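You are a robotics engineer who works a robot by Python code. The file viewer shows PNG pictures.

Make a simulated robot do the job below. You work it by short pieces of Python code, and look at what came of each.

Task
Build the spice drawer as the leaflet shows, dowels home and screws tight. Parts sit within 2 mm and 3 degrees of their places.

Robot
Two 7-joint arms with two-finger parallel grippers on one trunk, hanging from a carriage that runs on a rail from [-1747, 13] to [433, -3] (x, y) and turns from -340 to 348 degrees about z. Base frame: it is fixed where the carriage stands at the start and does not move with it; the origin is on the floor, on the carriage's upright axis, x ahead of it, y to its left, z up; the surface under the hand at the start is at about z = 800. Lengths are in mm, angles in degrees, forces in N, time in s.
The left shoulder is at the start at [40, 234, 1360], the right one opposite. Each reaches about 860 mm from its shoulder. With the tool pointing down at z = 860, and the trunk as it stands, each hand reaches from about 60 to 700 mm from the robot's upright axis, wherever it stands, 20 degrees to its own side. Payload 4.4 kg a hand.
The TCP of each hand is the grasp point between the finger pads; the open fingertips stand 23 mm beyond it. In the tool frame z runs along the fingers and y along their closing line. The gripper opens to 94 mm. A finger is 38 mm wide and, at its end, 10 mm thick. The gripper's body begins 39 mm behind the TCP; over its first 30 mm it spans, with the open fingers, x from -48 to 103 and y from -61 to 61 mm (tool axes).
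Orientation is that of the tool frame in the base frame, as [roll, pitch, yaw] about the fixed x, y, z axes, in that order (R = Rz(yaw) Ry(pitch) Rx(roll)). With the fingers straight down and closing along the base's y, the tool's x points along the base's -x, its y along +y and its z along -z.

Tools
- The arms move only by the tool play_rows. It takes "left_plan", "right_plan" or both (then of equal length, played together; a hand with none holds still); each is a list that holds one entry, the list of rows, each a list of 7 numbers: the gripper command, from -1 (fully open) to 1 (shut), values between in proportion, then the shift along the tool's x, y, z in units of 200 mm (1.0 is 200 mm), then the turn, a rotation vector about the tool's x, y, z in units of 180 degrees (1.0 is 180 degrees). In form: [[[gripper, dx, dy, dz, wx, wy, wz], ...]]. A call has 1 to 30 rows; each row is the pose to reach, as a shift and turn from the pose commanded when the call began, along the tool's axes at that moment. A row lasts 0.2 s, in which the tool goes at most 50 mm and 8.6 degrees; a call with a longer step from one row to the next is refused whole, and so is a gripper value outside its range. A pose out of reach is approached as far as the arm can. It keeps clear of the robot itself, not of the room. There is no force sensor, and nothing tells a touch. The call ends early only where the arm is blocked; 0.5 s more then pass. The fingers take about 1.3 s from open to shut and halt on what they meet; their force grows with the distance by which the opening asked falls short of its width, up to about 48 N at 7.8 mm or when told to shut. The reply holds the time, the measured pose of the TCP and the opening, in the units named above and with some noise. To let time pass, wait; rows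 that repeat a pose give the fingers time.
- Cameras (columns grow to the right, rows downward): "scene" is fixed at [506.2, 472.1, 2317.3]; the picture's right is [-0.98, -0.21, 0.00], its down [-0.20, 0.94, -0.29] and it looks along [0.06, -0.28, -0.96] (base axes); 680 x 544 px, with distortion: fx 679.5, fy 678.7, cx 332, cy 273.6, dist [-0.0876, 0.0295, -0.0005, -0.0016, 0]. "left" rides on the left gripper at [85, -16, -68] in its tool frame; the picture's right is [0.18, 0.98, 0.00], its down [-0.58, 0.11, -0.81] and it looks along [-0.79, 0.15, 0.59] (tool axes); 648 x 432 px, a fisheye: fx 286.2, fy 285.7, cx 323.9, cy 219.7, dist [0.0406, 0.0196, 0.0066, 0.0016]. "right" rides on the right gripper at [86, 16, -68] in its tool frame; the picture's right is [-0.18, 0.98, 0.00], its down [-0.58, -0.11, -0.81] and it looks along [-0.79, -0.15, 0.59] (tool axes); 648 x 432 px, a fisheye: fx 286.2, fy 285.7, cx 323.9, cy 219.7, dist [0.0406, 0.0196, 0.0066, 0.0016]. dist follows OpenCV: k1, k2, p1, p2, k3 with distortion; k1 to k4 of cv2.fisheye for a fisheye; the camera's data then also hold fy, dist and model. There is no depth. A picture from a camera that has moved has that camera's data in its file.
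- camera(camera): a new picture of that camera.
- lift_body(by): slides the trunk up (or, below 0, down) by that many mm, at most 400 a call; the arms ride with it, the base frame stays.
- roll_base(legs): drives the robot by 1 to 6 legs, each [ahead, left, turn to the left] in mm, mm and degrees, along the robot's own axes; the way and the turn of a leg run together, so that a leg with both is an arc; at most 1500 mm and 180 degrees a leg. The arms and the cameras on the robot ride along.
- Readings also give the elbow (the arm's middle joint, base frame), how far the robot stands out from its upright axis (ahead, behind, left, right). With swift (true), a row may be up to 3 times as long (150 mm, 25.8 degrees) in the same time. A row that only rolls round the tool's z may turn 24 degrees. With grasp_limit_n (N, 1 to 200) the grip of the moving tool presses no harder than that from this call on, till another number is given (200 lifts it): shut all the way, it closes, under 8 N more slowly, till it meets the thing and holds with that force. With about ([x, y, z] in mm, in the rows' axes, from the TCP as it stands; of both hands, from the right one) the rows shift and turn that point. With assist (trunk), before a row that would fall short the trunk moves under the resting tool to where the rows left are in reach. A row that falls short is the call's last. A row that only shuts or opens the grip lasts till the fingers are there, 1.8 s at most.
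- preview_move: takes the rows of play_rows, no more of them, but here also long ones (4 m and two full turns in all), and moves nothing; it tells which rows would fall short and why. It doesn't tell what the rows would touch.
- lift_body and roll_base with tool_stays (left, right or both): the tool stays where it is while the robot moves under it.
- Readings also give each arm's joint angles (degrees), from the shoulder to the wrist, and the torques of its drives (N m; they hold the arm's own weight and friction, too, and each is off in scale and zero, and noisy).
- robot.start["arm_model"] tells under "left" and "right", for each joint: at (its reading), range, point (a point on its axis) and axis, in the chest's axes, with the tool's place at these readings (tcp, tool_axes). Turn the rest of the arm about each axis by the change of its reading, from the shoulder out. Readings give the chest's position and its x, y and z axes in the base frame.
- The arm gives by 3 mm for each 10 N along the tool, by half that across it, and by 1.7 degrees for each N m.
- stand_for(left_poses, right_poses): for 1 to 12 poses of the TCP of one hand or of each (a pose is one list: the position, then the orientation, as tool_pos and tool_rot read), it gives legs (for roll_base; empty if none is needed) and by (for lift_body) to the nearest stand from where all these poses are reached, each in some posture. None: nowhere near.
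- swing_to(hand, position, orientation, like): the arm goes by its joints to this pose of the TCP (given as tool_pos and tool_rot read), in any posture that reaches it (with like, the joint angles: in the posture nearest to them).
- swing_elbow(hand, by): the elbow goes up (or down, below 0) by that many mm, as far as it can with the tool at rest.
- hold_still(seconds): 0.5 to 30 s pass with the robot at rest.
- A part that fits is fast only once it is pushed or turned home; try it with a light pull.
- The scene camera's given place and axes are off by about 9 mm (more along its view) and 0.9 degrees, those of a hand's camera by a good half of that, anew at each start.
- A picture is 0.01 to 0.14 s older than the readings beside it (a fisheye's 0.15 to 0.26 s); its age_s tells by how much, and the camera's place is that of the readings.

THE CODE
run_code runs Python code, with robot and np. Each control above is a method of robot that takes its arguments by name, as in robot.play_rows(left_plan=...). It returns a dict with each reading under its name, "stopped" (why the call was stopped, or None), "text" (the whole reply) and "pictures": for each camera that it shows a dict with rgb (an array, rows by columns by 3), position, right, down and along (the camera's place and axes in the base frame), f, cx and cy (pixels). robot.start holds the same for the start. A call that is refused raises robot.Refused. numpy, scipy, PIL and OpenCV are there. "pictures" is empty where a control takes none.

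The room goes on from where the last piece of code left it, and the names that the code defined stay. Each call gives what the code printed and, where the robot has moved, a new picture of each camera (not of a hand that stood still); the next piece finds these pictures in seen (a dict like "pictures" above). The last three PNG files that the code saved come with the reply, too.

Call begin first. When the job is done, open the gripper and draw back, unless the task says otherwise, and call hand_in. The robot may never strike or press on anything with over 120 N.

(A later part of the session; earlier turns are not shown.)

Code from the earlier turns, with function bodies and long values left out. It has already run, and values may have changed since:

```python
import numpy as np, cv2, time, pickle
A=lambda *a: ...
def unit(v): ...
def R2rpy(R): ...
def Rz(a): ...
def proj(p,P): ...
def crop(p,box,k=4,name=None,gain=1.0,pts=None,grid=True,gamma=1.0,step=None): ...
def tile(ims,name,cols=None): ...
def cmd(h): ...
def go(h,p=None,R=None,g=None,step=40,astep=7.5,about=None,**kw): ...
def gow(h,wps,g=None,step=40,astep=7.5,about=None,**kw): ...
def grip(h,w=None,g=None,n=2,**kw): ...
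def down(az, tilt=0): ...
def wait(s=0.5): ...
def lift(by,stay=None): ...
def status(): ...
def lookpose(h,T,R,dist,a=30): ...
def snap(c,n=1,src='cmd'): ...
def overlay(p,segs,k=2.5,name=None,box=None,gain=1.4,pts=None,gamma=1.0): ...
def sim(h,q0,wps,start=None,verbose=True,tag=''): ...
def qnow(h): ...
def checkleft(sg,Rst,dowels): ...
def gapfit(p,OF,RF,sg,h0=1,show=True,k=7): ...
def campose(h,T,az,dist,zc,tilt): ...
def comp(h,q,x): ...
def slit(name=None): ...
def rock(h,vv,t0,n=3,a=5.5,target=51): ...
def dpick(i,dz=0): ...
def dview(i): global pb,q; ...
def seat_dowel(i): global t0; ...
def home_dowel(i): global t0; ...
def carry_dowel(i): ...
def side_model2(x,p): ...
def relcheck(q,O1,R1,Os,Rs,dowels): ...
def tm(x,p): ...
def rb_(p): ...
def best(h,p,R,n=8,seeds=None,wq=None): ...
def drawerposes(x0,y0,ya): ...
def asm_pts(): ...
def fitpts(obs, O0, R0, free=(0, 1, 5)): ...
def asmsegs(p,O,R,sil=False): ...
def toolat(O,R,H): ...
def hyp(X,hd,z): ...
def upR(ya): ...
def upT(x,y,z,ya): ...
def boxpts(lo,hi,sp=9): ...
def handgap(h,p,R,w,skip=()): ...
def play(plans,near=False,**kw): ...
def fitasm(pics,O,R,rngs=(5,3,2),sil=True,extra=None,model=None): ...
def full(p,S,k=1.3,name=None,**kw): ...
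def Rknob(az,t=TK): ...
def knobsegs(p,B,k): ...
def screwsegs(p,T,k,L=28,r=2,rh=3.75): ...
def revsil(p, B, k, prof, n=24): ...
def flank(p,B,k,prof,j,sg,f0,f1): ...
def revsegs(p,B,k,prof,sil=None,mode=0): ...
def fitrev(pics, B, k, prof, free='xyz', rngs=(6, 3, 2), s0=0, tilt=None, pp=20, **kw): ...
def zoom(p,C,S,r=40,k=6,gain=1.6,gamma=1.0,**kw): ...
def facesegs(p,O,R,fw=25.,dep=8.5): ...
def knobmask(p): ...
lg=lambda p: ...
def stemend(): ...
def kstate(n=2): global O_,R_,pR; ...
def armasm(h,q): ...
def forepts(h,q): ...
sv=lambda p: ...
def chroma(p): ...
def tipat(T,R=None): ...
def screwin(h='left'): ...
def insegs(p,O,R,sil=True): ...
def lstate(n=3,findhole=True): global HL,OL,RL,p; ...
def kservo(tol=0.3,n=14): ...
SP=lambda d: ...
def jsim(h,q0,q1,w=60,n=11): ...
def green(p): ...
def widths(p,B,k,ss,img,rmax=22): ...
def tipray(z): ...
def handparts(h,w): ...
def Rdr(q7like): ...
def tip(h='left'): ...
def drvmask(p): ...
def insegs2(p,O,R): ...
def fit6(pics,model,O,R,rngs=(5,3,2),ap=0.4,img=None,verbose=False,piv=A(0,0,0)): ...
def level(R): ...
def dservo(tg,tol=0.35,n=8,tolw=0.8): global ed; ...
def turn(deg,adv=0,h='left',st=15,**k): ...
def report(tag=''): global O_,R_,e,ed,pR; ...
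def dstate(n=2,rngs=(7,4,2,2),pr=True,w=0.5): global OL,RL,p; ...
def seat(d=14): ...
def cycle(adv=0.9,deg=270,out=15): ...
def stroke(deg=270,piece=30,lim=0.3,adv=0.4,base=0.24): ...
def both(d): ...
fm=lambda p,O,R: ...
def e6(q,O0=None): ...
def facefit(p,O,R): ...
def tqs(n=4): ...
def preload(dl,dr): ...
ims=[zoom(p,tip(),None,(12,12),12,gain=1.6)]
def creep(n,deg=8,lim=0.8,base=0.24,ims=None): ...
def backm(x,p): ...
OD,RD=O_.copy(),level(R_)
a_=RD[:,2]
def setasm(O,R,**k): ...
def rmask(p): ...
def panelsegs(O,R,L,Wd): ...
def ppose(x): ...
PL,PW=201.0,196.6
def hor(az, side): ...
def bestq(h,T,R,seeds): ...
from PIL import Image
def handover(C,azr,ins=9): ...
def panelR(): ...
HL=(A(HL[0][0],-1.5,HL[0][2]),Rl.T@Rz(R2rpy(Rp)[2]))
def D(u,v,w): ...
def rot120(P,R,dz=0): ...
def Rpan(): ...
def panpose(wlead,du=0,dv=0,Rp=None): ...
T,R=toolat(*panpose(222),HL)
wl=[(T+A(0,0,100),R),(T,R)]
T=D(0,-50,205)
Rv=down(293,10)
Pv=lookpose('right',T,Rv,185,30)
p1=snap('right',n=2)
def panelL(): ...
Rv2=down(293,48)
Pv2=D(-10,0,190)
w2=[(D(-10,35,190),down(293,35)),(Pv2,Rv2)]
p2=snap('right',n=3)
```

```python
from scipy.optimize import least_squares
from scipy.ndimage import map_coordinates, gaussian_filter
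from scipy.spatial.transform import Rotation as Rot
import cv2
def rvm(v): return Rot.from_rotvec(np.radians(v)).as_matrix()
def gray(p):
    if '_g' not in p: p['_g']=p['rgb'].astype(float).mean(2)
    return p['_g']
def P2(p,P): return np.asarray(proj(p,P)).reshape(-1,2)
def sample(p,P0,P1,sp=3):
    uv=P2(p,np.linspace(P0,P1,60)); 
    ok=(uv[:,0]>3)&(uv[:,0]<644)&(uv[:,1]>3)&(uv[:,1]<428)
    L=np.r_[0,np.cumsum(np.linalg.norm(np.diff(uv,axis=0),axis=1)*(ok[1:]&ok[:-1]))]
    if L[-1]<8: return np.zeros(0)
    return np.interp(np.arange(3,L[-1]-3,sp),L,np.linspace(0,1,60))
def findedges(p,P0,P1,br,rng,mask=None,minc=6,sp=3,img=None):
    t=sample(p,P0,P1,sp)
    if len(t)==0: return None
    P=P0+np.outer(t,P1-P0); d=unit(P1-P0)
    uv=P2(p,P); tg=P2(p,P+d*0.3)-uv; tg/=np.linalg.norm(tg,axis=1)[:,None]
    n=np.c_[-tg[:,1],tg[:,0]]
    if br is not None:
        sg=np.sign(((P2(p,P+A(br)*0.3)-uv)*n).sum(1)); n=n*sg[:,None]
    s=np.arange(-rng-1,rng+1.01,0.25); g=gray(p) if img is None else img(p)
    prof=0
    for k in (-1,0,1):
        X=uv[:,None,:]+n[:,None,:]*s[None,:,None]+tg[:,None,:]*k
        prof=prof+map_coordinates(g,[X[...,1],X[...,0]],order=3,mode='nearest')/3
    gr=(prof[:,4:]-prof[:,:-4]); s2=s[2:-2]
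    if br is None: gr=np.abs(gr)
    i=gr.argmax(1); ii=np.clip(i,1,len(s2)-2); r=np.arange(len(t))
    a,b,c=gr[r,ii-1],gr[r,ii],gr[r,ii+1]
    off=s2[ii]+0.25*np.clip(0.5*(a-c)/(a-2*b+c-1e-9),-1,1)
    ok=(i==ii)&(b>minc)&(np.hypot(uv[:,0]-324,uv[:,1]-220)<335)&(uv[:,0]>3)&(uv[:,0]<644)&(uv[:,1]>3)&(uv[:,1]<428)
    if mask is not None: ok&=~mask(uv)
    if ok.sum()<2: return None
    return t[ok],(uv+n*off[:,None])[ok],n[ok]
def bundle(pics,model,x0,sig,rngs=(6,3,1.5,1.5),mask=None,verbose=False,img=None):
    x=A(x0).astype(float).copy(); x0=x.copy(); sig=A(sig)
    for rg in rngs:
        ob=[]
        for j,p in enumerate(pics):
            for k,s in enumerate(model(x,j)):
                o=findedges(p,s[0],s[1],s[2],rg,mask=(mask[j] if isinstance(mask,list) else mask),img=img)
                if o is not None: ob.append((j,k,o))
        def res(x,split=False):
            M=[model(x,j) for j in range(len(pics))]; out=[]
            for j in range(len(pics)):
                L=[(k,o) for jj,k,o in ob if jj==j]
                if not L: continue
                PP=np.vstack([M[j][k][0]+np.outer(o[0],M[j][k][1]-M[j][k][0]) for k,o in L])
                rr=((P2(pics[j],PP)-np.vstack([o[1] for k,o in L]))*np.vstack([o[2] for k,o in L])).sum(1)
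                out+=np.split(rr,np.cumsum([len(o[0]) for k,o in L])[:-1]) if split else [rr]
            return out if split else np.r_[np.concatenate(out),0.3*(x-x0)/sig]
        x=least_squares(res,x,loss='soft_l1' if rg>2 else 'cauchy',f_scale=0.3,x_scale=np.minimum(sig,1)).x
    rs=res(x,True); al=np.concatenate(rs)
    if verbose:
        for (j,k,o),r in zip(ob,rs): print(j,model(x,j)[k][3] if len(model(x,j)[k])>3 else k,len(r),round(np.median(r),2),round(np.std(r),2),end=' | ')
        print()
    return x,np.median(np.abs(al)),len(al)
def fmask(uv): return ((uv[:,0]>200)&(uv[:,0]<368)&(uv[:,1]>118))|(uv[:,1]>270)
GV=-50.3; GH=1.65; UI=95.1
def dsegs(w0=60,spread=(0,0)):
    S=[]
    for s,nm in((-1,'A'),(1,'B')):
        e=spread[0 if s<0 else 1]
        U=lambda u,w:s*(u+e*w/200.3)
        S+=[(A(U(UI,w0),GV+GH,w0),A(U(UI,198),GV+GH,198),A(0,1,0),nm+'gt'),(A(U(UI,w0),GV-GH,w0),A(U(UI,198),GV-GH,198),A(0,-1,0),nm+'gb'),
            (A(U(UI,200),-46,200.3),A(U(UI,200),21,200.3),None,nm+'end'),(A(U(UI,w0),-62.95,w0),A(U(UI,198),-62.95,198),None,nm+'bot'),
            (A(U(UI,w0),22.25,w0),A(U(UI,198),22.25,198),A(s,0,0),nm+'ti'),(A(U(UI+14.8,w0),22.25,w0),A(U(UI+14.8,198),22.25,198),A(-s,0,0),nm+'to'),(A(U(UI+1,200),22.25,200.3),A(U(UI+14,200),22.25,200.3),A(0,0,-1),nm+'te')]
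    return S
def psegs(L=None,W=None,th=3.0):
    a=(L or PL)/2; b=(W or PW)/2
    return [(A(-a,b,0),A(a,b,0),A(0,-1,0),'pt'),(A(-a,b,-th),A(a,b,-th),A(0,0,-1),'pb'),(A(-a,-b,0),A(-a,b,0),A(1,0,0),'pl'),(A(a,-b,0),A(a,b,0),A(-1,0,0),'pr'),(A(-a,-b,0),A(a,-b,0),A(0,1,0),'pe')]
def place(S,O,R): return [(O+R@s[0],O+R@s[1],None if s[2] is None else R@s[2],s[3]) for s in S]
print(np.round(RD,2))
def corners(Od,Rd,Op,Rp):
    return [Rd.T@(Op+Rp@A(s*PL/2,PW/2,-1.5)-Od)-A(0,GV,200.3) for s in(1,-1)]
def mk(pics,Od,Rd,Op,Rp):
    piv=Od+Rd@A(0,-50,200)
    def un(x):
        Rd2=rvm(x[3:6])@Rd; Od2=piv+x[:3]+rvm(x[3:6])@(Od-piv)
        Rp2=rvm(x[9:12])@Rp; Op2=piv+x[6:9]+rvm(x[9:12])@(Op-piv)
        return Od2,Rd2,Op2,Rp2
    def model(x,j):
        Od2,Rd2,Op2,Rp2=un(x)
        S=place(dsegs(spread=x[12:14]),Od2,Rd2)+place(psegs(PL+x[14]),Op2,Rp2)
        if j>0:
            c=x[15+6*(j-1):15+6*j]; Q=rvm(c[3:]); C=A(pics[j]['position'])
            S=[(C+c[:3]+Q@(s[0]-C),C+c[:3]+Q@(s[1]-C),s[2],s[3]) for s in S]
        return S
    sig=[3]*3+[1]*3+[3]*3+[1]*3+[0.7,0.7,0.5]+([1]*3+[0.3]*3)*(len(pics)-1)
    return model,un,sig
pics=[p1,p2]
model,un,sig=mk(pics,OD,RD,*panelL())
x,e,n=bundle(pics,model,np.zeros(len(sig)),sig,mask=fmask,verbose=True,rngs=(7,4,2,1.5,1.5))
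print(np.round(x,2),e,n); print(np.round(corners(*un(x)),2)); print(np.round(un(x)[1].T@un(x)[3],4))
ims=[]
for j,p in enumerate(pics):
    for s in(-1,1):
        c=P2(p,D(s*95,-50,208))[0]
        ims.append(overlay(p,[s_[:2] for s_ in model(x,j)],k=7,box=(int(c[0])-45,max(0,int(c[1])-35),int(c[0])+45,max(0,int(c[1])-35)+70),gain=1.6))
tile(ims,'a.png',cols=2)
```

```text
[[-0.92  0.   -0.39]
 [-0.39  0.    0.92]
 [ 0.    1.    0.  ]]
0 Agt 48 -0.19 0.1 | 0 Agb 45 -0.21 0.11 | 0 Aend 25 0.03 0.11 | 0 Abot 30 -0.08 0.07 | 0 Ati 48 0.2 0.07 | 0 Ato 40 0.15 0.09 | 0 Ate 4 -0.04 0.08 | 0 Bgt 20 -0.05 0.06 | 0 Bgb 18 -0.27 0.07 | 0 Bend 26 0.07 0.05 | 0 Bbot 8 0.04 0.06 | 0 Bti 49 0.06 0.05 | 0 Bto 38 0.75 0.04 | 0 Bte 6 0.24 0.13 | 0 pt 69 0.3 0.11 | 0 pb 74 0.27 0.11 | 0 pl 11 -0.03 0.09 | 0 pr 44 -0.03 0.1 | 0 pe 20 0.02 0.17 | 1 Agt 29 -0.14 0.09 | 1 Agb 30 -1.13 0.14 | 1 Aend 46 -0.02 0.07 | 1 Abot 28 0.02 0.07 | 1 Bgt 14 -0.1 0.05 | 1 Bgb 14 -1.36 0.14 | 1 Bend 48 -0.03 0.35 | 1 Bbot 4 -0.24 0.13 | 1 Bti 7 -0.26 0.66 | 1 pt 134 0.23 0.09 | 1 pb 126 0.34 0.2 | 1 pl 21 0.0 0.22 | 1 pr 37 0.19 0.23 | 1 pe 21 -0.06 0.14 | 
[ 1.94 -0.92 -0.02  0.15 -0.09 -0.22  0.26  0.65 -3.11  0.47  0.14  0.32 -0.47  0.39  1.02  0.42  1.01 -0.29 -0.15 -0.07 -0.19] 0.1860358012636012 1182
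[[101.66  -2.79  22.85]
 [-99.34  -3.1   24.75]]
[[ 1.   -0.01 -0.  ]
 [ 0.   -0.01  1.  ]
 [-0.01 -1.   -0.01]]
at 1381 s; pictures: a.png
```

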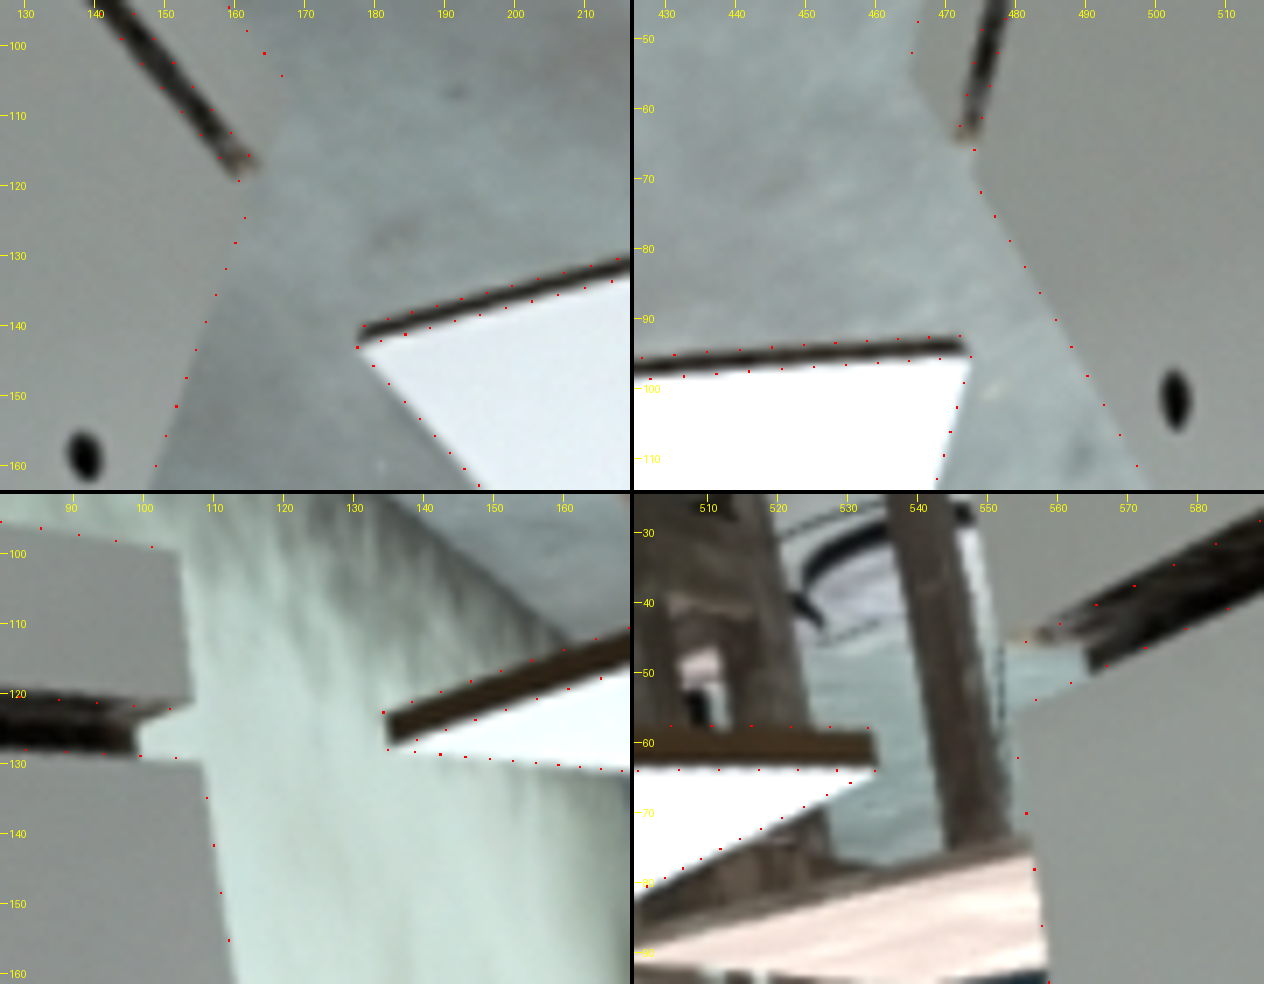

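```python
def mk2(pics,Od,Rd,Op,Rp):
    piv=Od+Rd@A(0,-50,200)
    def un(x):
        Rd2=rvm(x[3:6])@Rd; Od2=piv+x[:3]+rvm(x[3:6])@(Od-piv)
        Rp2=rvm(x[9:12])@Rp; Op2=piv+x[6:9]+rvm(x[9:12])@(Op-piv)
        return Od2,Rd2,Op2,Rp2
    def model(x,j):
        Od2,Rd2,Op2,Rp2=un(x)
        S0=dsegs(spread=x[12:14])
        S0=[(s[0]+d,s[1]+d,s[2],s[3]) for s in S0 for d in [A(0,x[15] if s[3][1:]=='gt' else x[16] if s[3][1:]=='gb' else 0,0)]]
        S=place(S0,Od2,Rd2)+place(psegs(PL+x[14],th=3+x[17]),Op2,Rp2)
        if j>0:
            c=x[18+6*(j-1):18+6*j]; Q=rvm(c[3:]); C=A(pics[j]['position'])
            S=[(C+c[:3]+Q@(s[0]-C),C+c[:3]+Q@(s[1]-C),s[2],s[3]) for s in S]
        return S
    sig=[3]*3+[1]*3+[3]*3+[1]*3+[0.7,0.7,0.5,1,1,1]+([1]*3+[0.3]*3)*(len(pics)-1)
    return model,un,sig
model,un,sig=mk2(pics,OD,RD,*panelL())
x2,e,n=bundle(pics,model,np.r_[x[:15],0,-0.5,0,x[15:]],[100]*12+sig[12:],mask=fmask,verbose=True,rngs=(2,1.5,1.5))
print(np.round(x2,2),e,n); print(np.round(corners(*un(x2)),2)); print(Rot.from_matrix(un(x2)[1].T@un(x2)[3]@np.linalg.inv(RD.T@Rpan())).as_rotvec(degrees=True))
```

```text
0 Agt 47 0.05 0.09 | 0 Agb 45 0.16 0.08 | 0 Aend 25 -0.0 0.11 | 0 Abot 30 0.01 0.07 | 0 Ati 48 0.22 0.06 | 0 Ato 40 0.16 0.1 | 0 Ate 4 -0.09 0.07 | 0 Bgt 20 0.12 0.06 | 0 Bgb 18 0.02 0.06 | 0 Bend 26 0.07 0.06 | 0 Bbot 8 -0.04 0.07 | 0 Bti 49 0.05 0.06 | 0 Bto 38 0.71 0.06 | 0 Bte 6 0.15 0.13 | 0 pt 70 0.12 0.1 | 0 pb 74 0.12 0.09 | 0 pl 11 -0.08 0.08 | 0 pr 44 -0.03 0.1 | 0 pe 20 -0.02 0.18 | 1 Agt 31 -0.03 0.08 | 1 Agb 30 -0.07 0.1 | 1 Aend 46 0.0 0.07 | 1 Abot 28 -0.05 0.07 | 1 Bgt 14 -0.07 0.05 | 1 Bgb 14 -0.05 0.1 | 1 Bend 49 -0.05 0.42 | 1 Bbot 4 0.0 0.12 | 1 Bti 7 -0.24 0.65 | 1 pt 134 0.01 0.09 | 1 pb 126 -0.04 0.21 | 1 pl 21 0.07 0.23 | 1 pr 37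 0.21 0.25 | 1 pe 21 -0.03 0.14 | 
[ 1.84 -0.84 -0.04  0.15 -0.06 -0.18  0.38  0.45 -3.06  0.48  0.17  0.3  -0.24  0.36  1.01  0.11 -0.38 -0.3   0.65  1.05 -0.35 -0.16 -0.08 -0.12] 0.09112381779923706 1185
[[101.53  -2.72  22.61]
 [-99.47  -3.02  24.28]]
[-0.39  0.48  0.09]
at 1381 s; pictures: none, as the robot has not moved
```

```python
XD=x2[12:18].copy()
Od_,Rd_,Op_,Rp_=un(x2)
RREL=RD.T@Rpan()
def relstate(Od,Rd,Op,Rp):
    c=Rd.T@(Op+Rp@A(0,PW/2,-1.35)-Od)-A(0,GV-0.13,200.3)
    return c,Rot.from_matrix(Rd.T@Rp@RREL.T).as_rotvec(degrees=True)
print(relstate(Od_,Rd_,Op_,Rp_))
PS={'d':(Od_,Rd_),'off':None}
def fit1(p,Od,Rd,Op,Rp,rngs=(5,3,1.5,1.5),verbose=False,mask=fmask,drop=()):
    m,u,sg=mk2([p],Od,Rd,Op,Rp)
    mm=lambda x,j:[s for s in m(np.r_[x,XD],j) if s[3] not in drop]
    x,e,n=bundle([p],mm,np.zeros(12),[10,10,10,3,3,3]*2,mask=mask,rngs=rngs,verbose=verbose)
    return u(np.r_[x,XD]),e,n
st,e,n=fit1(p2,Od_,Rd_,Op_,Rp_); print(relstate(*st),e,n)
PS['d']=st[:2]
pL,RL_=cmd('left'); PS['H']=(RL_.T@(st[2]-pL),RL_.T@st[3])
def pstate(show=True,**k):
    p=snap('right',n=2); pL,RL_=cmd('left'); H=PS['H']
    st,e,n=fit1(p,*PS['d'],pL+RL_@H[0],RL_@H[1],**k)
    c,r=relstate(*st); dm=st[0]-PS['d'][0]
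    PS['p']=p; PS['st']=st
    print('lead uvw',np.round(c,2),'rot(u,v,w)',np.round(r,2),'e',round(e,2),n,'drawer moved',np.round(PS['d'][1].T@(st[0]+st[1]@A(0,-50,200)-PS['d'][0]-PS['d'][1]@A(0,-50,200)),1))
    return c,r
def pcorr(c,r,tgt,gain=1,gr=1,rt=(0,0,0)):
    Od,Rd,Op,Rp=PS['st']; lead=Op+Rp@A(0,PW/2,-1.35)
    Q=rvm(Rd@(-(r-A(rt))*gr)); pL,RL_=cmd('left')
    return lead+Rd@((A(tgt)-c)*gain)+Q@(pL-lead),Q@RL_
c,r=pstate()
T,R=pcorr(c,r,(0,0,8))
go('left',T,R,step=6,near=True); wait(0.5)
c,r=pstate()
```

```text
(array([ 1.03, -2.59, 23.45]), array([-0.39,  0.48,  0.09]))
(array([ 2.04, -2.47, 23.03]), array([-0.4 ,  0.13, -0.02])) 0.06844316994596711 564
lead uvw [ 2.06 -2.46 23.04] rot(u,v,w) [-0.41  0.12 -0.02] e 0.07 563 drawer moved [ 0. -0.  0.]
left t=1381.9 pos [583.6 472.3 812.9] err [ 0.69 -0.56 -0.69] rerr [0.33 0.23 0.38] open 2.4 q [18, 35, -33, 59, 132, -93, -25] 
lead uvw [-0.86  0.35  8.98] rot(u,v,w) [-0.04  0.31  0.11] e 0.07 603 drawer moved [ 0.1 -0.  -0.1]
at 1382 s; pictures: scene, left
```

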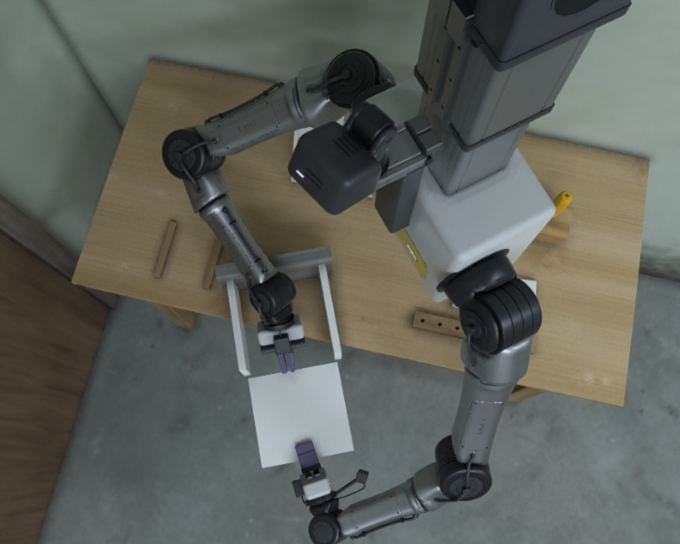

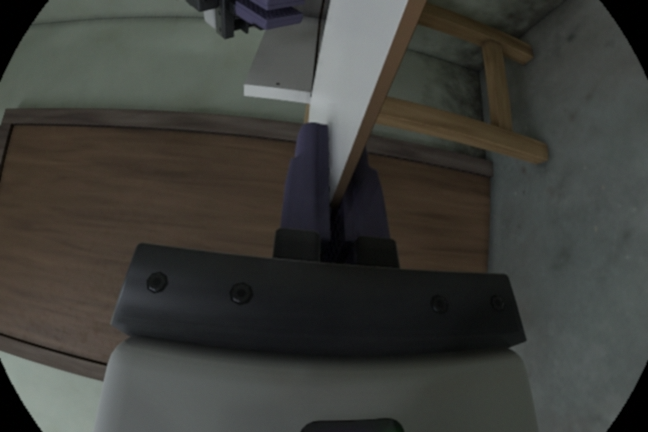

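```python
def showc(p=None,st=None,name='a.png',k=10,ov=True,w=203):
    p=PS['p'] if p is None else p; Od,Rd,Op,Rp=PS['st'] if st is None else st
    ims=[]
    for s in(-1,1):
        c=P2(p,Od+Rd@A(s*98,-50.4,w))[0]
        box=(int(c[0])-32,max(0,int(c[1])-22),int(c[0])+32,max(0,int(c[1])-22)+44)
        ims.append(crop(p,box,k=k,gain=1.7))
    tile(ims,name,cols=2)
showc()
Od,Rd,Op,Rp=PS['st']
for s in(-1,1):
    print([np.round(P2(PS['p'],Od+Rd@A(s*u,v,200.3))[0],1) for u in (95.1,101.1) for v in (-48.5,-52.35)], [np.round(P2(PS['p'],Op+Rp@A(s*101,PW/2,z))[0],1) for z in (0,-2.7)])
```

```text
[array([108. , 129.6]), array([107. , 121.6]), array([ 99.7, 132.9]), array([ 98.6, 125. ])] [array([113. , 133.1]), array([112.3, 127.8])]
[array([553. ,  55.6]), array([551.4,  46.1]), array([564.9,  56.1]), array([563.4,  46.7])] [array([550.4,  61.6]), array([549.4,  55.4])]
at 1382 s; pictures: a.png
```

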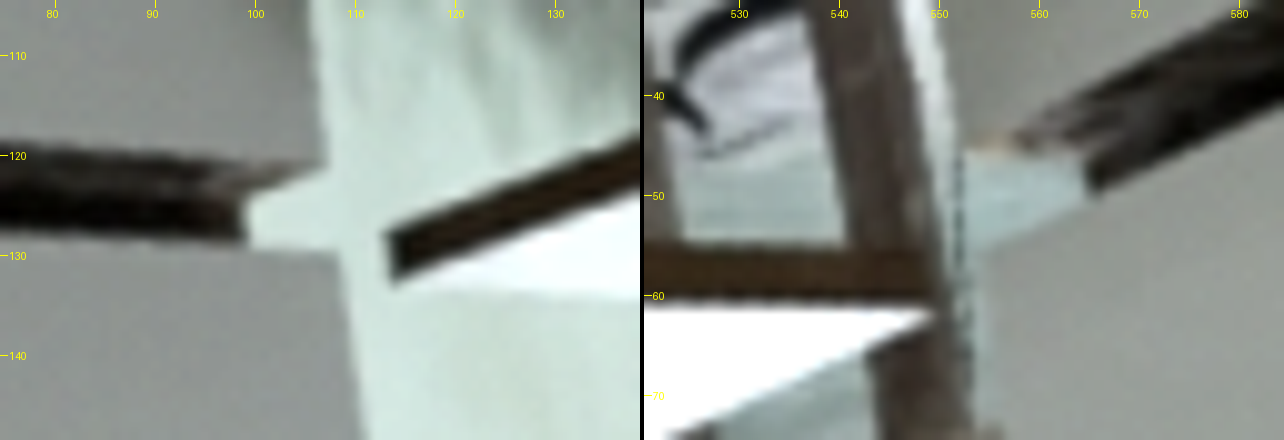

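```python
pl_=[PS['p']]
gow('right',[(D(-10,35,190),down(293,35))],near=True,step=20,quiet=True)
for du,az,tl,ww in [(0,293,10,195),(-25,293,-15,235),(25,293,-15,235)]:
    Rv=down(az,tl); Pv=D(du,45 if tl>0 else 62,ww)
    print(handgap('right',Pv,Rv,6)[:2])
    go('right',Pv,Rv,near=True,step=20); wait(0.5); pl_.append(snap('right',n=2))
pics=pl_
model,un,sig=mk2(pics,*PS['st'])
x3,e,n=bundle(pics,model,np.r_[np.zeros(12),XD,np.zeros(6*(len(pics)-1))],[100]*12+sig[12:],mask=fmask,verbose=True,rngs=(5,3,1.5,1.5))
print(np.round(x3,2),e,n); print(relstate(*un(x3)))
tile([full(p,[s[:2] for s in model(x3,j)],k=1.1) for j,p in enumerate(pics)],'a.png',cols=2)
```

```text
[(62.8, 'palm', 'sideA'), (62.9, 'palm', 'sideB')]
right t=1384.5 pos [656.3 290.4 907.2] err [-0.91 -0.29 -0.51] rerr [-0.35  0.06 -0.17] open 7.0 q [86, 3, -120, 107, 70, -55, 38] 
[(62.2, 'finger', 'sideA'), (87.0, 'palm', 'sideA')]
right t=1386.2 pos [663.6 336.6 925. ] err [-1.05 -0.67  0.29] rerr [-0.08  0.18  0.05] open 7.0 q [88, -11, -119, 84, 97, -76, 20] 
[(62.3, 'finger', 'sideB'), (86.9, 'palm', 'sideB')]
right t=1387.8 pos [617.  316.2 925.1] err [-1.6  -1.59  0.39] rerr [ 0.18  0.08 -0.2 ] open 7.0 q [88, -13, -118, 89, 96, -76, 28] 
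0 Agt 32 -0.0 0.14 | 0 Agb 30 -0.09 0.11 | 0 Aend 46 0.03 0.07 | 0 Abot 28 -0.09 0.09 | 0 Bgt 14 -0.17 0.05 | 0 Bgb 14 -0.05 0.09 | 0 Bend 50 -0.0 0.33 | 0 Bbot 5 0.12 0.07 | 0 Bti 9 -0.05 0.46 | 0 pt 147 -0.0 0.1 | 0 pb 139 -0.02 0.11 | 0 pl 28 0.07 0.16 | 0 pr 42 -0.16 0.28 | 0 pe 20 0.18 0.12 | 1 Agt 39 0.07 0.08 | 1 Agb 37 0.15 0.09 | 1 Aend 25 -0.19 0.13 | 1 Abot 24 0.01 0.05 | 1 Ati 45 0.38 0.04 | 1 Ato 37 0.25 0.09 | 1 Ate 4 -0.24 0.12 | 1 Bgt 11 0.06 0.09 | 1 Bgb 10 0.04 0.07 | 1 Bend 17 1.17 0.6 | 1 Bbot 7 -0.06 0.08 | 1 Bti 42 0.13 0.04 | 1 Bto 32 0.26 0.07 | 1 Bte 7 -1.25 0.08 | 1 pt 108 0.06 0.08 | 1 pb 107 0.12 0.06 | 1 pl 22 -0.04 0.1 | 1 pr 52 0.05 0.17 | 1 pe 20 -0.39 0.15 | 2 Agt 25 0.1 0.07 | 2 Agb 24 0.13 0.05 | 2 Aend 20 0.01 0.07 | 2 Abot 23 0.06 0.08 | 2 Ati 38 0.17 0.04 | 2 Ato 41 0.22 0.05 | 2 Ate 5 -0.1 0.08 | 2 Bgt 9 0.29 0.07 | 2 Bgb 8 0.04 0.09 | 2 Bend 15 0.06 0.09 | 2 Bbot 3 -0.12 0.05 | 2 Bti 16 0.55 0.1 | 2 Bto 8 0.16 0.1 | 2 Bte 6 0.33 0.13 | 2 pt 100 -0.11 0.1 | 2 pb 99 -1.02 0.13 | 2 pl 6 -0.12 0.06 | 2 pr 69 0.03 0.13 | 2 pe 21 0.01 0.18 | 3 Agt 32 0.15 0.1 | 3 Agb 31 0.1 0.09 | 3 Aend 23 0.15 0.08 | 3 Abot 30 0.09 0.08 | 3 Ati 31 0.09 0.09 | 3 Ato 28 0.29 0.1 | 3 Ate 3 0.06 0.02 | 3 Bgt 10 -0.2 0.1 | 3 Bgb 10 -0.1 0.1 | 3 Bti 15 0.09 0.11 | 3 Bto 14 0.66 0.08 | 3 Bte 8 0.13 0.08 | 3 pt 95 -0.04 0.1 | 3 pb 91 -1.12 0.13 | 3 pl 40 0.03 0.07 | 3 pr 69 -0.05 0.14 | 3 pe 8 0.68 0.14 | 
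[-0.57 -0.3   0.06  0.1   0.01 -0.01 -1.46 -0.5  -0.02  0.04 -0.15 -0.47  0.28 -0.38  1.26  0.1  -0.35 -0.28  1.29  0.11  0.08  0.12 -0.01  0.39 -0.42 -0.48
  0.82 -0.08 -0.18  0.39  0.55  0.1  -0.07 -0.27 -0.21  0.38] 0.12821327492830922 2324
(array([-0.04,  0.25,  9.13]), array([ 0.08, -0.14, -0.02]))
at 1388 s; pictures: scene, right, a.png
```

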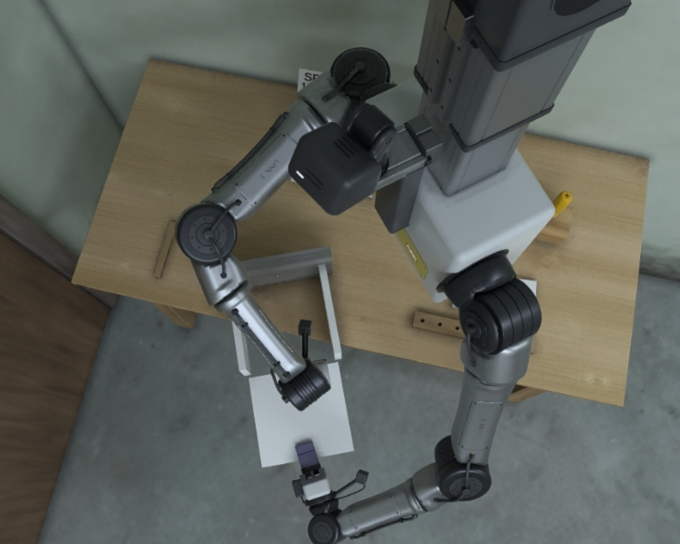

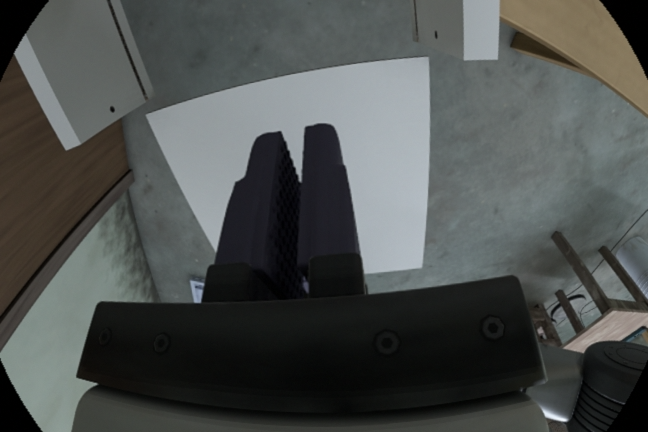

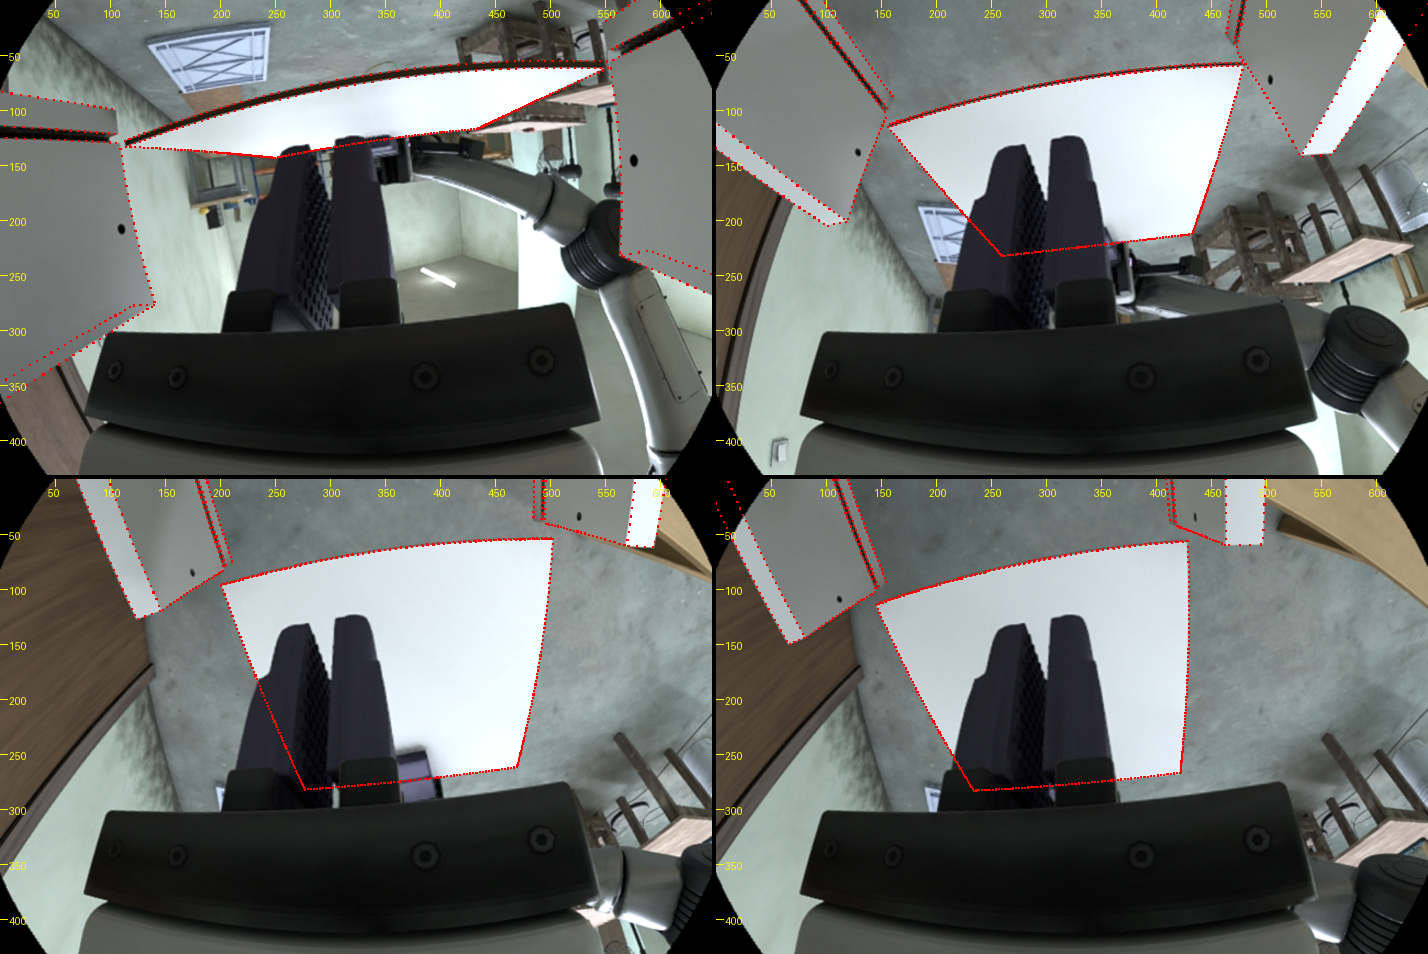

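```python
XD=x3[12:18].copy(); XD[:2]=0; XD[2]=1.0
PS['d']=un(x3)[:2]
gow('right',[(D(-10,45,195),down(293,20)),(D(-10,30,190),down(293,38)),(D(-8,2,184),down(293,46))],near=True,step=20,quiet=True)
print(handgap('right',*cmd('right'),6)[:3])
wait(0.5)
c,r=pstate(verbose=True)
T,R=pcorr(c,r,(0,0,2.5),gr=0.5)
go('left',T,R,step=3,near=True); wait(0.5)
c,r=pstate()
showc()
```

```text
[(23.2, 'cam', 'table'), (26.0, 'palm', 'sideA'), (34.3, 'wrist', 'front')]
0 Agt 33 0.01 0.07 | 0 Agb 34 -0.1 0.07 | 0 Aend 44 -0.01 0.09 | 0 Abot 30 -0.09 0.05 | 0 Bgt 21 -0.07 0.06 | 0 Bgb 20 -0.06 0.11 | 0 Bend 45 -0.01 0.46 | 0 Bbot 9 0.04 0.09 | 0 Bti 10 -0.02 0.08 | 0 pt 140 0.0 0.09 | 0 pb 137 0.01 0.26 | 0 pl 25 -0.01 0.18 | 0 pr 39 0.01 0.07 | 0 pe 20 0.02 0.13 | 
lead uvw [0.7  1.1  8.83] rot(u,v,w) [ 0.28 -0.22  0.17] e 0.08 607 drawer moved [-0.6  0.6  0.4]
left t=1392.1 pos [584.5 465.8 811.5] err [-1.15 -1.35 -1.45] rerr [-0.28  0.22 -0.23] open 2.4 q [18, 34, -33, 60, 132, -93, -25] 
lead uvw [0.56 0.26 2.97] rot(u,v,w) [ 0.28 -0.26  0.16] e 0.07 615 drawer moved [-0.6  0.5  0.2]
at 1393 s; pictures: scene, right, left, a.png
```

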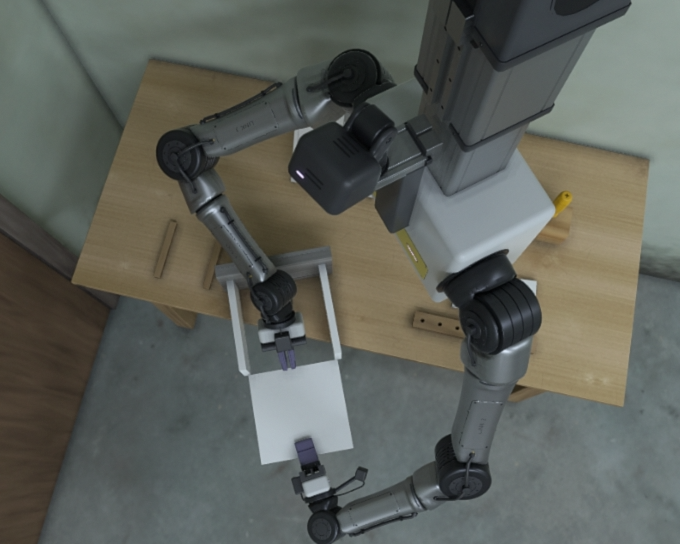

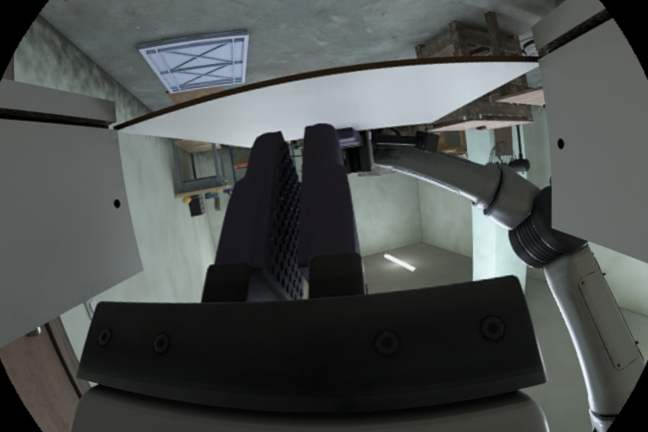

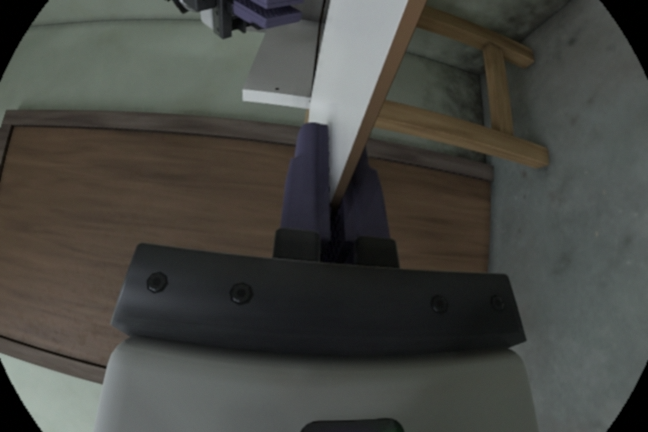

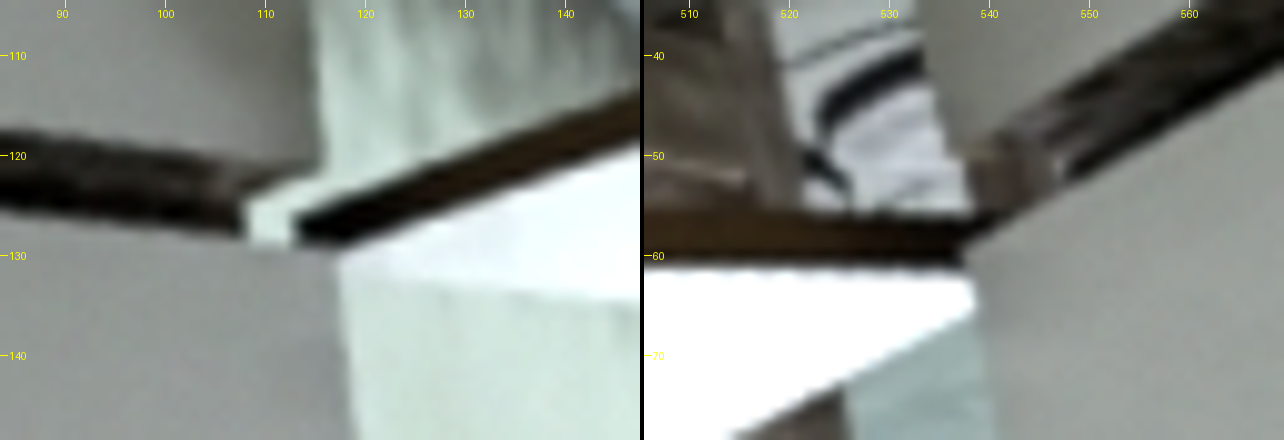

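```python
PS['d']=PS['st'][:2]
rng=np.random.default_rng(1)
def cv(c,r): return c[1]+np.radians(r[2])*100*A(-1,1)
for i in range(10):
    ok=abs(c[0])<0.35 and np.abs(cv(c,r)).max()<0.33 and c[2]<2.6
    if ok: break
    T,R=pcorr(c,r,(0,0,1.7),gain=0.7,gr=0.4)
    go('left',T+rng.normal(0,0.1,3),R,step=3,near=True,quiet=True); wait(0.5)
    c,r=pstate()
print(ok,cv(c,r))
showc()
```

```text
lead uvw [-0.81 -0.64  1.97] rot(u,v,w) [ 0.08  0.08 -0.14] e 0.07 621 drawer moved [0.  0.  0.1]
lead uvw [-0.69 -0.33  2.1 ] rot(u,v,w) [-0.08  0.06 -0.14] e 0.07 620 drawer moved [0.1 0.  0.1]
lead uvw [ 0.39 -0.64  2.27] rot(u,v,w) [-0.08  0.03 -0.16] e 0.07 619 drawer moved [0.1 0.  0. ]
lead uvw [-0.55  0.09  2.08] rot(u,v,w) [-0.07  0.05 -0.15] e 0.07 622 drawer moved [-0.   0.   0.1]
lead uvw [-0.22 -0.2   1.07] rot(u,v,w) [-0.09  0.03 -0.16] e 0.07 621 drawer moved [0. 0. 0.]
lead uvw [-0.32 -0.18  1.04] rot(u,v,w) [-0.08  0.04 -0.15] e 0.07 621 drawer moved [0. 0. 0.]
lead uvw [ 0.4  -0.48  2.17] rot(u,v,w) [-0.06  0.1  -0.13] e 0.07 618 drawer moved [0.1 0.  0.1]
lead uvw [-0.49  1.01  1.94] rot(u,v,w) [0.2  0.12 0.47] e 0.07 618 drawer moved [-0.  0.  0.]
lead uvw [0.55 0.55 2.1 ] rot(u,v,w) [ 0.14  0.1  -0.04] e 0.07 620 drawer moved [0.1 0.  0.1]
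lead uvw [0.59 0.55 2.05] rot(u,v,w) [ 0.14  0.09 -0.03] e 0.07 620 drawer moved [0.  0.  0.1]
False [0.61 0.5 ]
at 1402 s; pictures: scene, a.png
```

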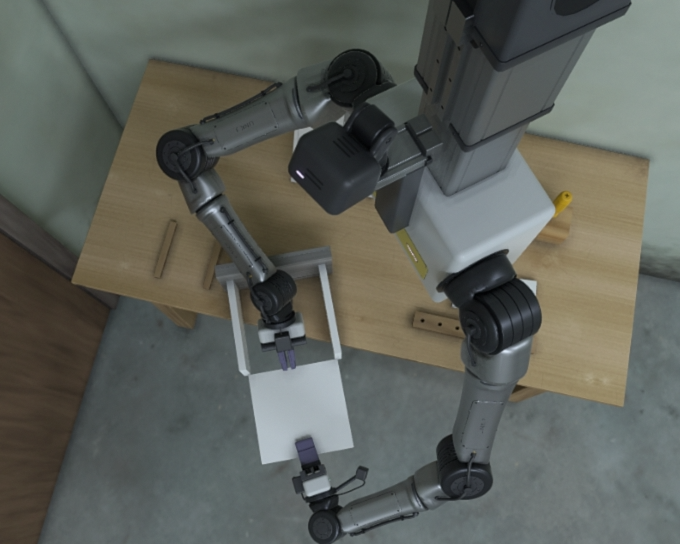

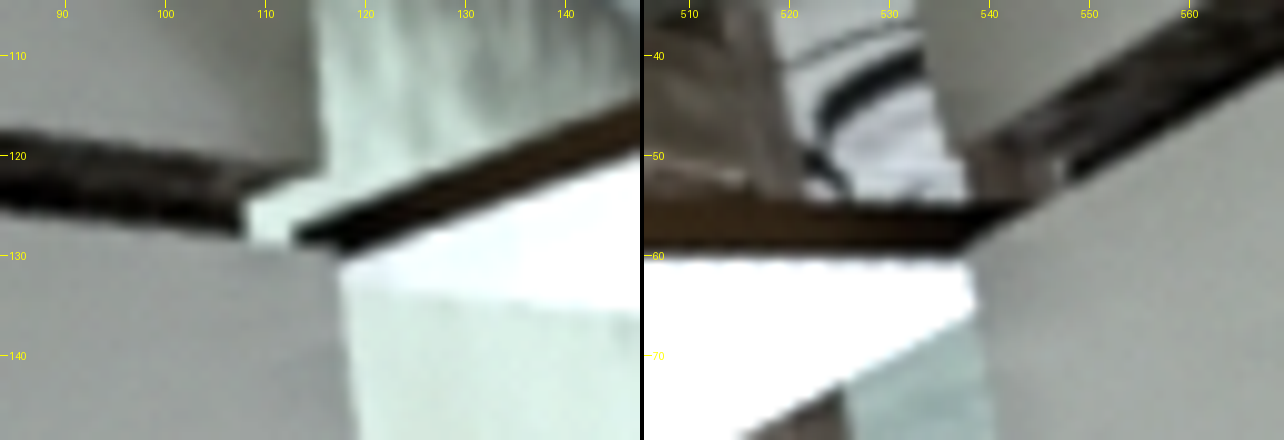

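```python
def dmoved():
    st=PS['st']; d=PS['d']
    return [np.round(d[1].T@(st[0]+st[1]@A(s*98,-50,200)-d[0]-d[1]@A(s*98,-50,200)),1) for s in(-1,1)]
for i in range(8):
    T,R=pcorr(c,r,(0,0,0),gain=0.55,gr=0.3)
    w_t=-1.2 if c[2]<1.6 else 0.8
    T=T+a_*(w_t-0.45*c[2])
    go('left',T+rng.normal(0,0.1,3),R,step=3,near=True,quiet=True,contact=True); wait(0.5)
    c,r=pstate(); dm=dmoved(); print('   ',dm)
    if c[2]<-0.7 or max(abs(dm[0][2]),abs(dm[1][2]))>0.8: break
showc()
```

```text
lead uvw [-0.36  0.12  0.47] rot(u,v,w) [ 0.13  0.05 -0.05] e 0.07 623 drawer moved [0. 0. 0.]
    [array([0., 0., 0.]), array([0. , 0. , 0.1])]
lead uvw [-0.01 -0.22 -0.87] rot(u,v,w) [ 0.11  0.07 -0.04] e 0.07 623 drawer moved [ 0.  0. -0.]
    [array([ 0.,  0., -0.]), array([0., 0., 0.])]
at 1404 s; pictures: scene, a.png
```

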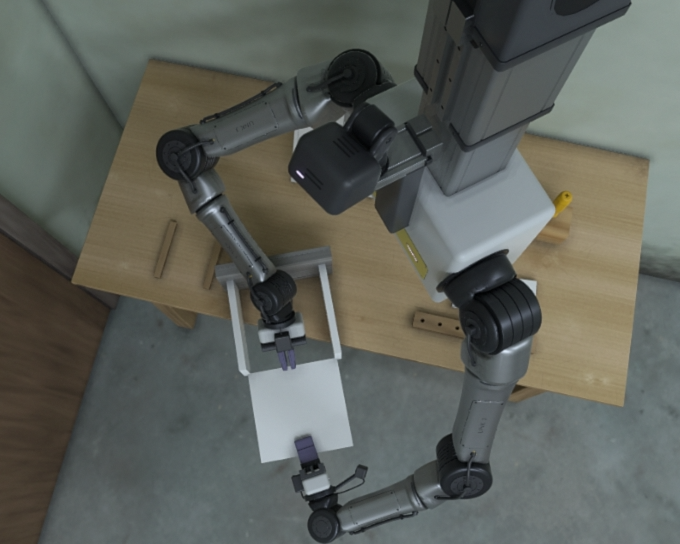

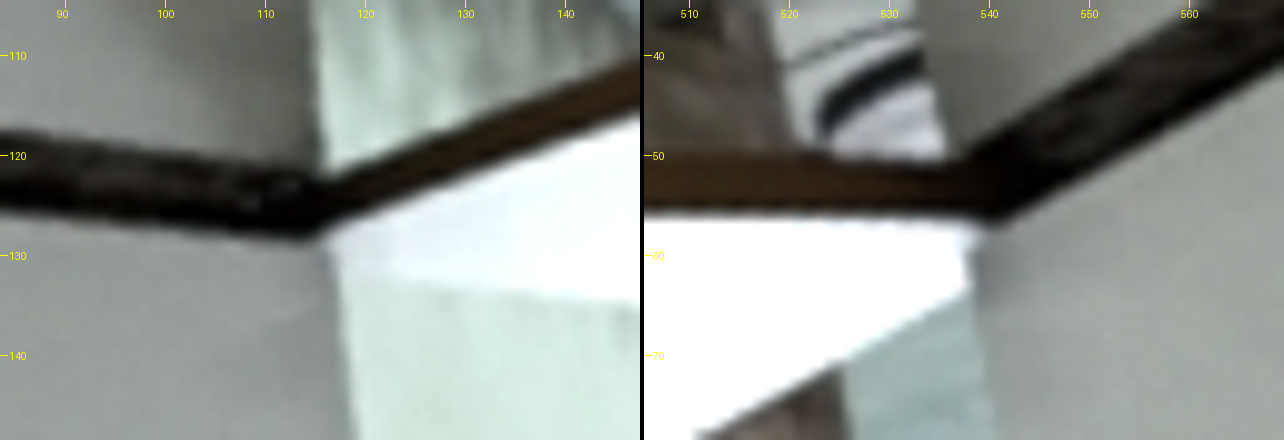

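```python
for d in (2,3,5,7,8):
    T,R=pcorr(c,r,(0,0,c[2]),gain=0.3,gr=0.3)
    go('left',T-a_*d,R,step=2,near=True,quiet=True,contact=True); wait(0.5)
    c,r=pstate(drop=('Bend',) if False else ()); dm=dmoved(); print('   ',dm)
    if max(abs(dm[0][2]),abs(dm[1][2]))>1.2: break
status()
Image.fromarray(PS['p']['rgb']).resize((1296,864)).save('a.png')
```

```text
lead uvw [-0.3  -0.38 -3.08] rot(u,v,w) [-0.04  0.09 -0.  ] e 0.07 627 drawer moved [ 0.  0. -0.]
    [array([ 0. ,  0. , -0.1]), array([0., 0., 0.])]
lead uvw [-0.22 -0.64 -5.87] rot(u,v,w) [-0.07 -0.03 -0.05] e 0.07 626 drawer moved [-0.  0. -0.]
    [array([-0.,  0., -0.]), array([-0.,  0.,  0.])]
lead uvw [ -0.36  -0.58 -11.39] rot(u,v,w) [-0.09  0.05  0.01] e 0.07 615 drawer moved [-0.   0.1 -0. ]
    [array([-0. ,  0.1, -0.1]), array([-0.,  0.,  0.])]
lead uvw [ -0.33   0.23 -18.7 ] rot(u,v,w) [-0.06  0.2   0.08] e 0.08 613 drawer moved [ 0.  0. -0.]
    [array([ 0. ,  0.1, -0.1]), array([0., 0., 0.])]
lead uvw [ -1.48  -0.29 -26.52] rot(u,v,w) [0.06 0.39 0.19] e 0.08 620 drawer moved [-0.   0.1  0. ]
    [array([-0. ,  0.1, -0.1]), array([-0. ,  0.1,  0.1])]
left t=1411.5 pos [597.9 439.6 811.4] err [ 0.89 -0.16 -2.68] rerr [0.12 0.02 0.27] open 2.4 q [16, 34, -33, 65, 131, -88, -23] 
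   elbow [271.4, 420.9, 962.4] tq [11.4, 8.23, 7.06, 5.92, 0.83, -0.63, 0.24]
right t=1411.5 pos [667.6 283.2 864.9] err [-1.26 -0.47  0.19] rerr [-0.09 -0.04  0.3 ] open 7.0 q [65, 22, -113, 111, 18, -33, 51] 
   elbow [927.3, -36.2, 1102.5] tq [15.12, -3.01, 5.69, 3.94, -0.2, 0.16, -0.18]
robot [430.6, -2.7, 40.0] chest [430.0, -3.6, 1264.1]
at 1411 s; pictures: scene, left, a.png
```

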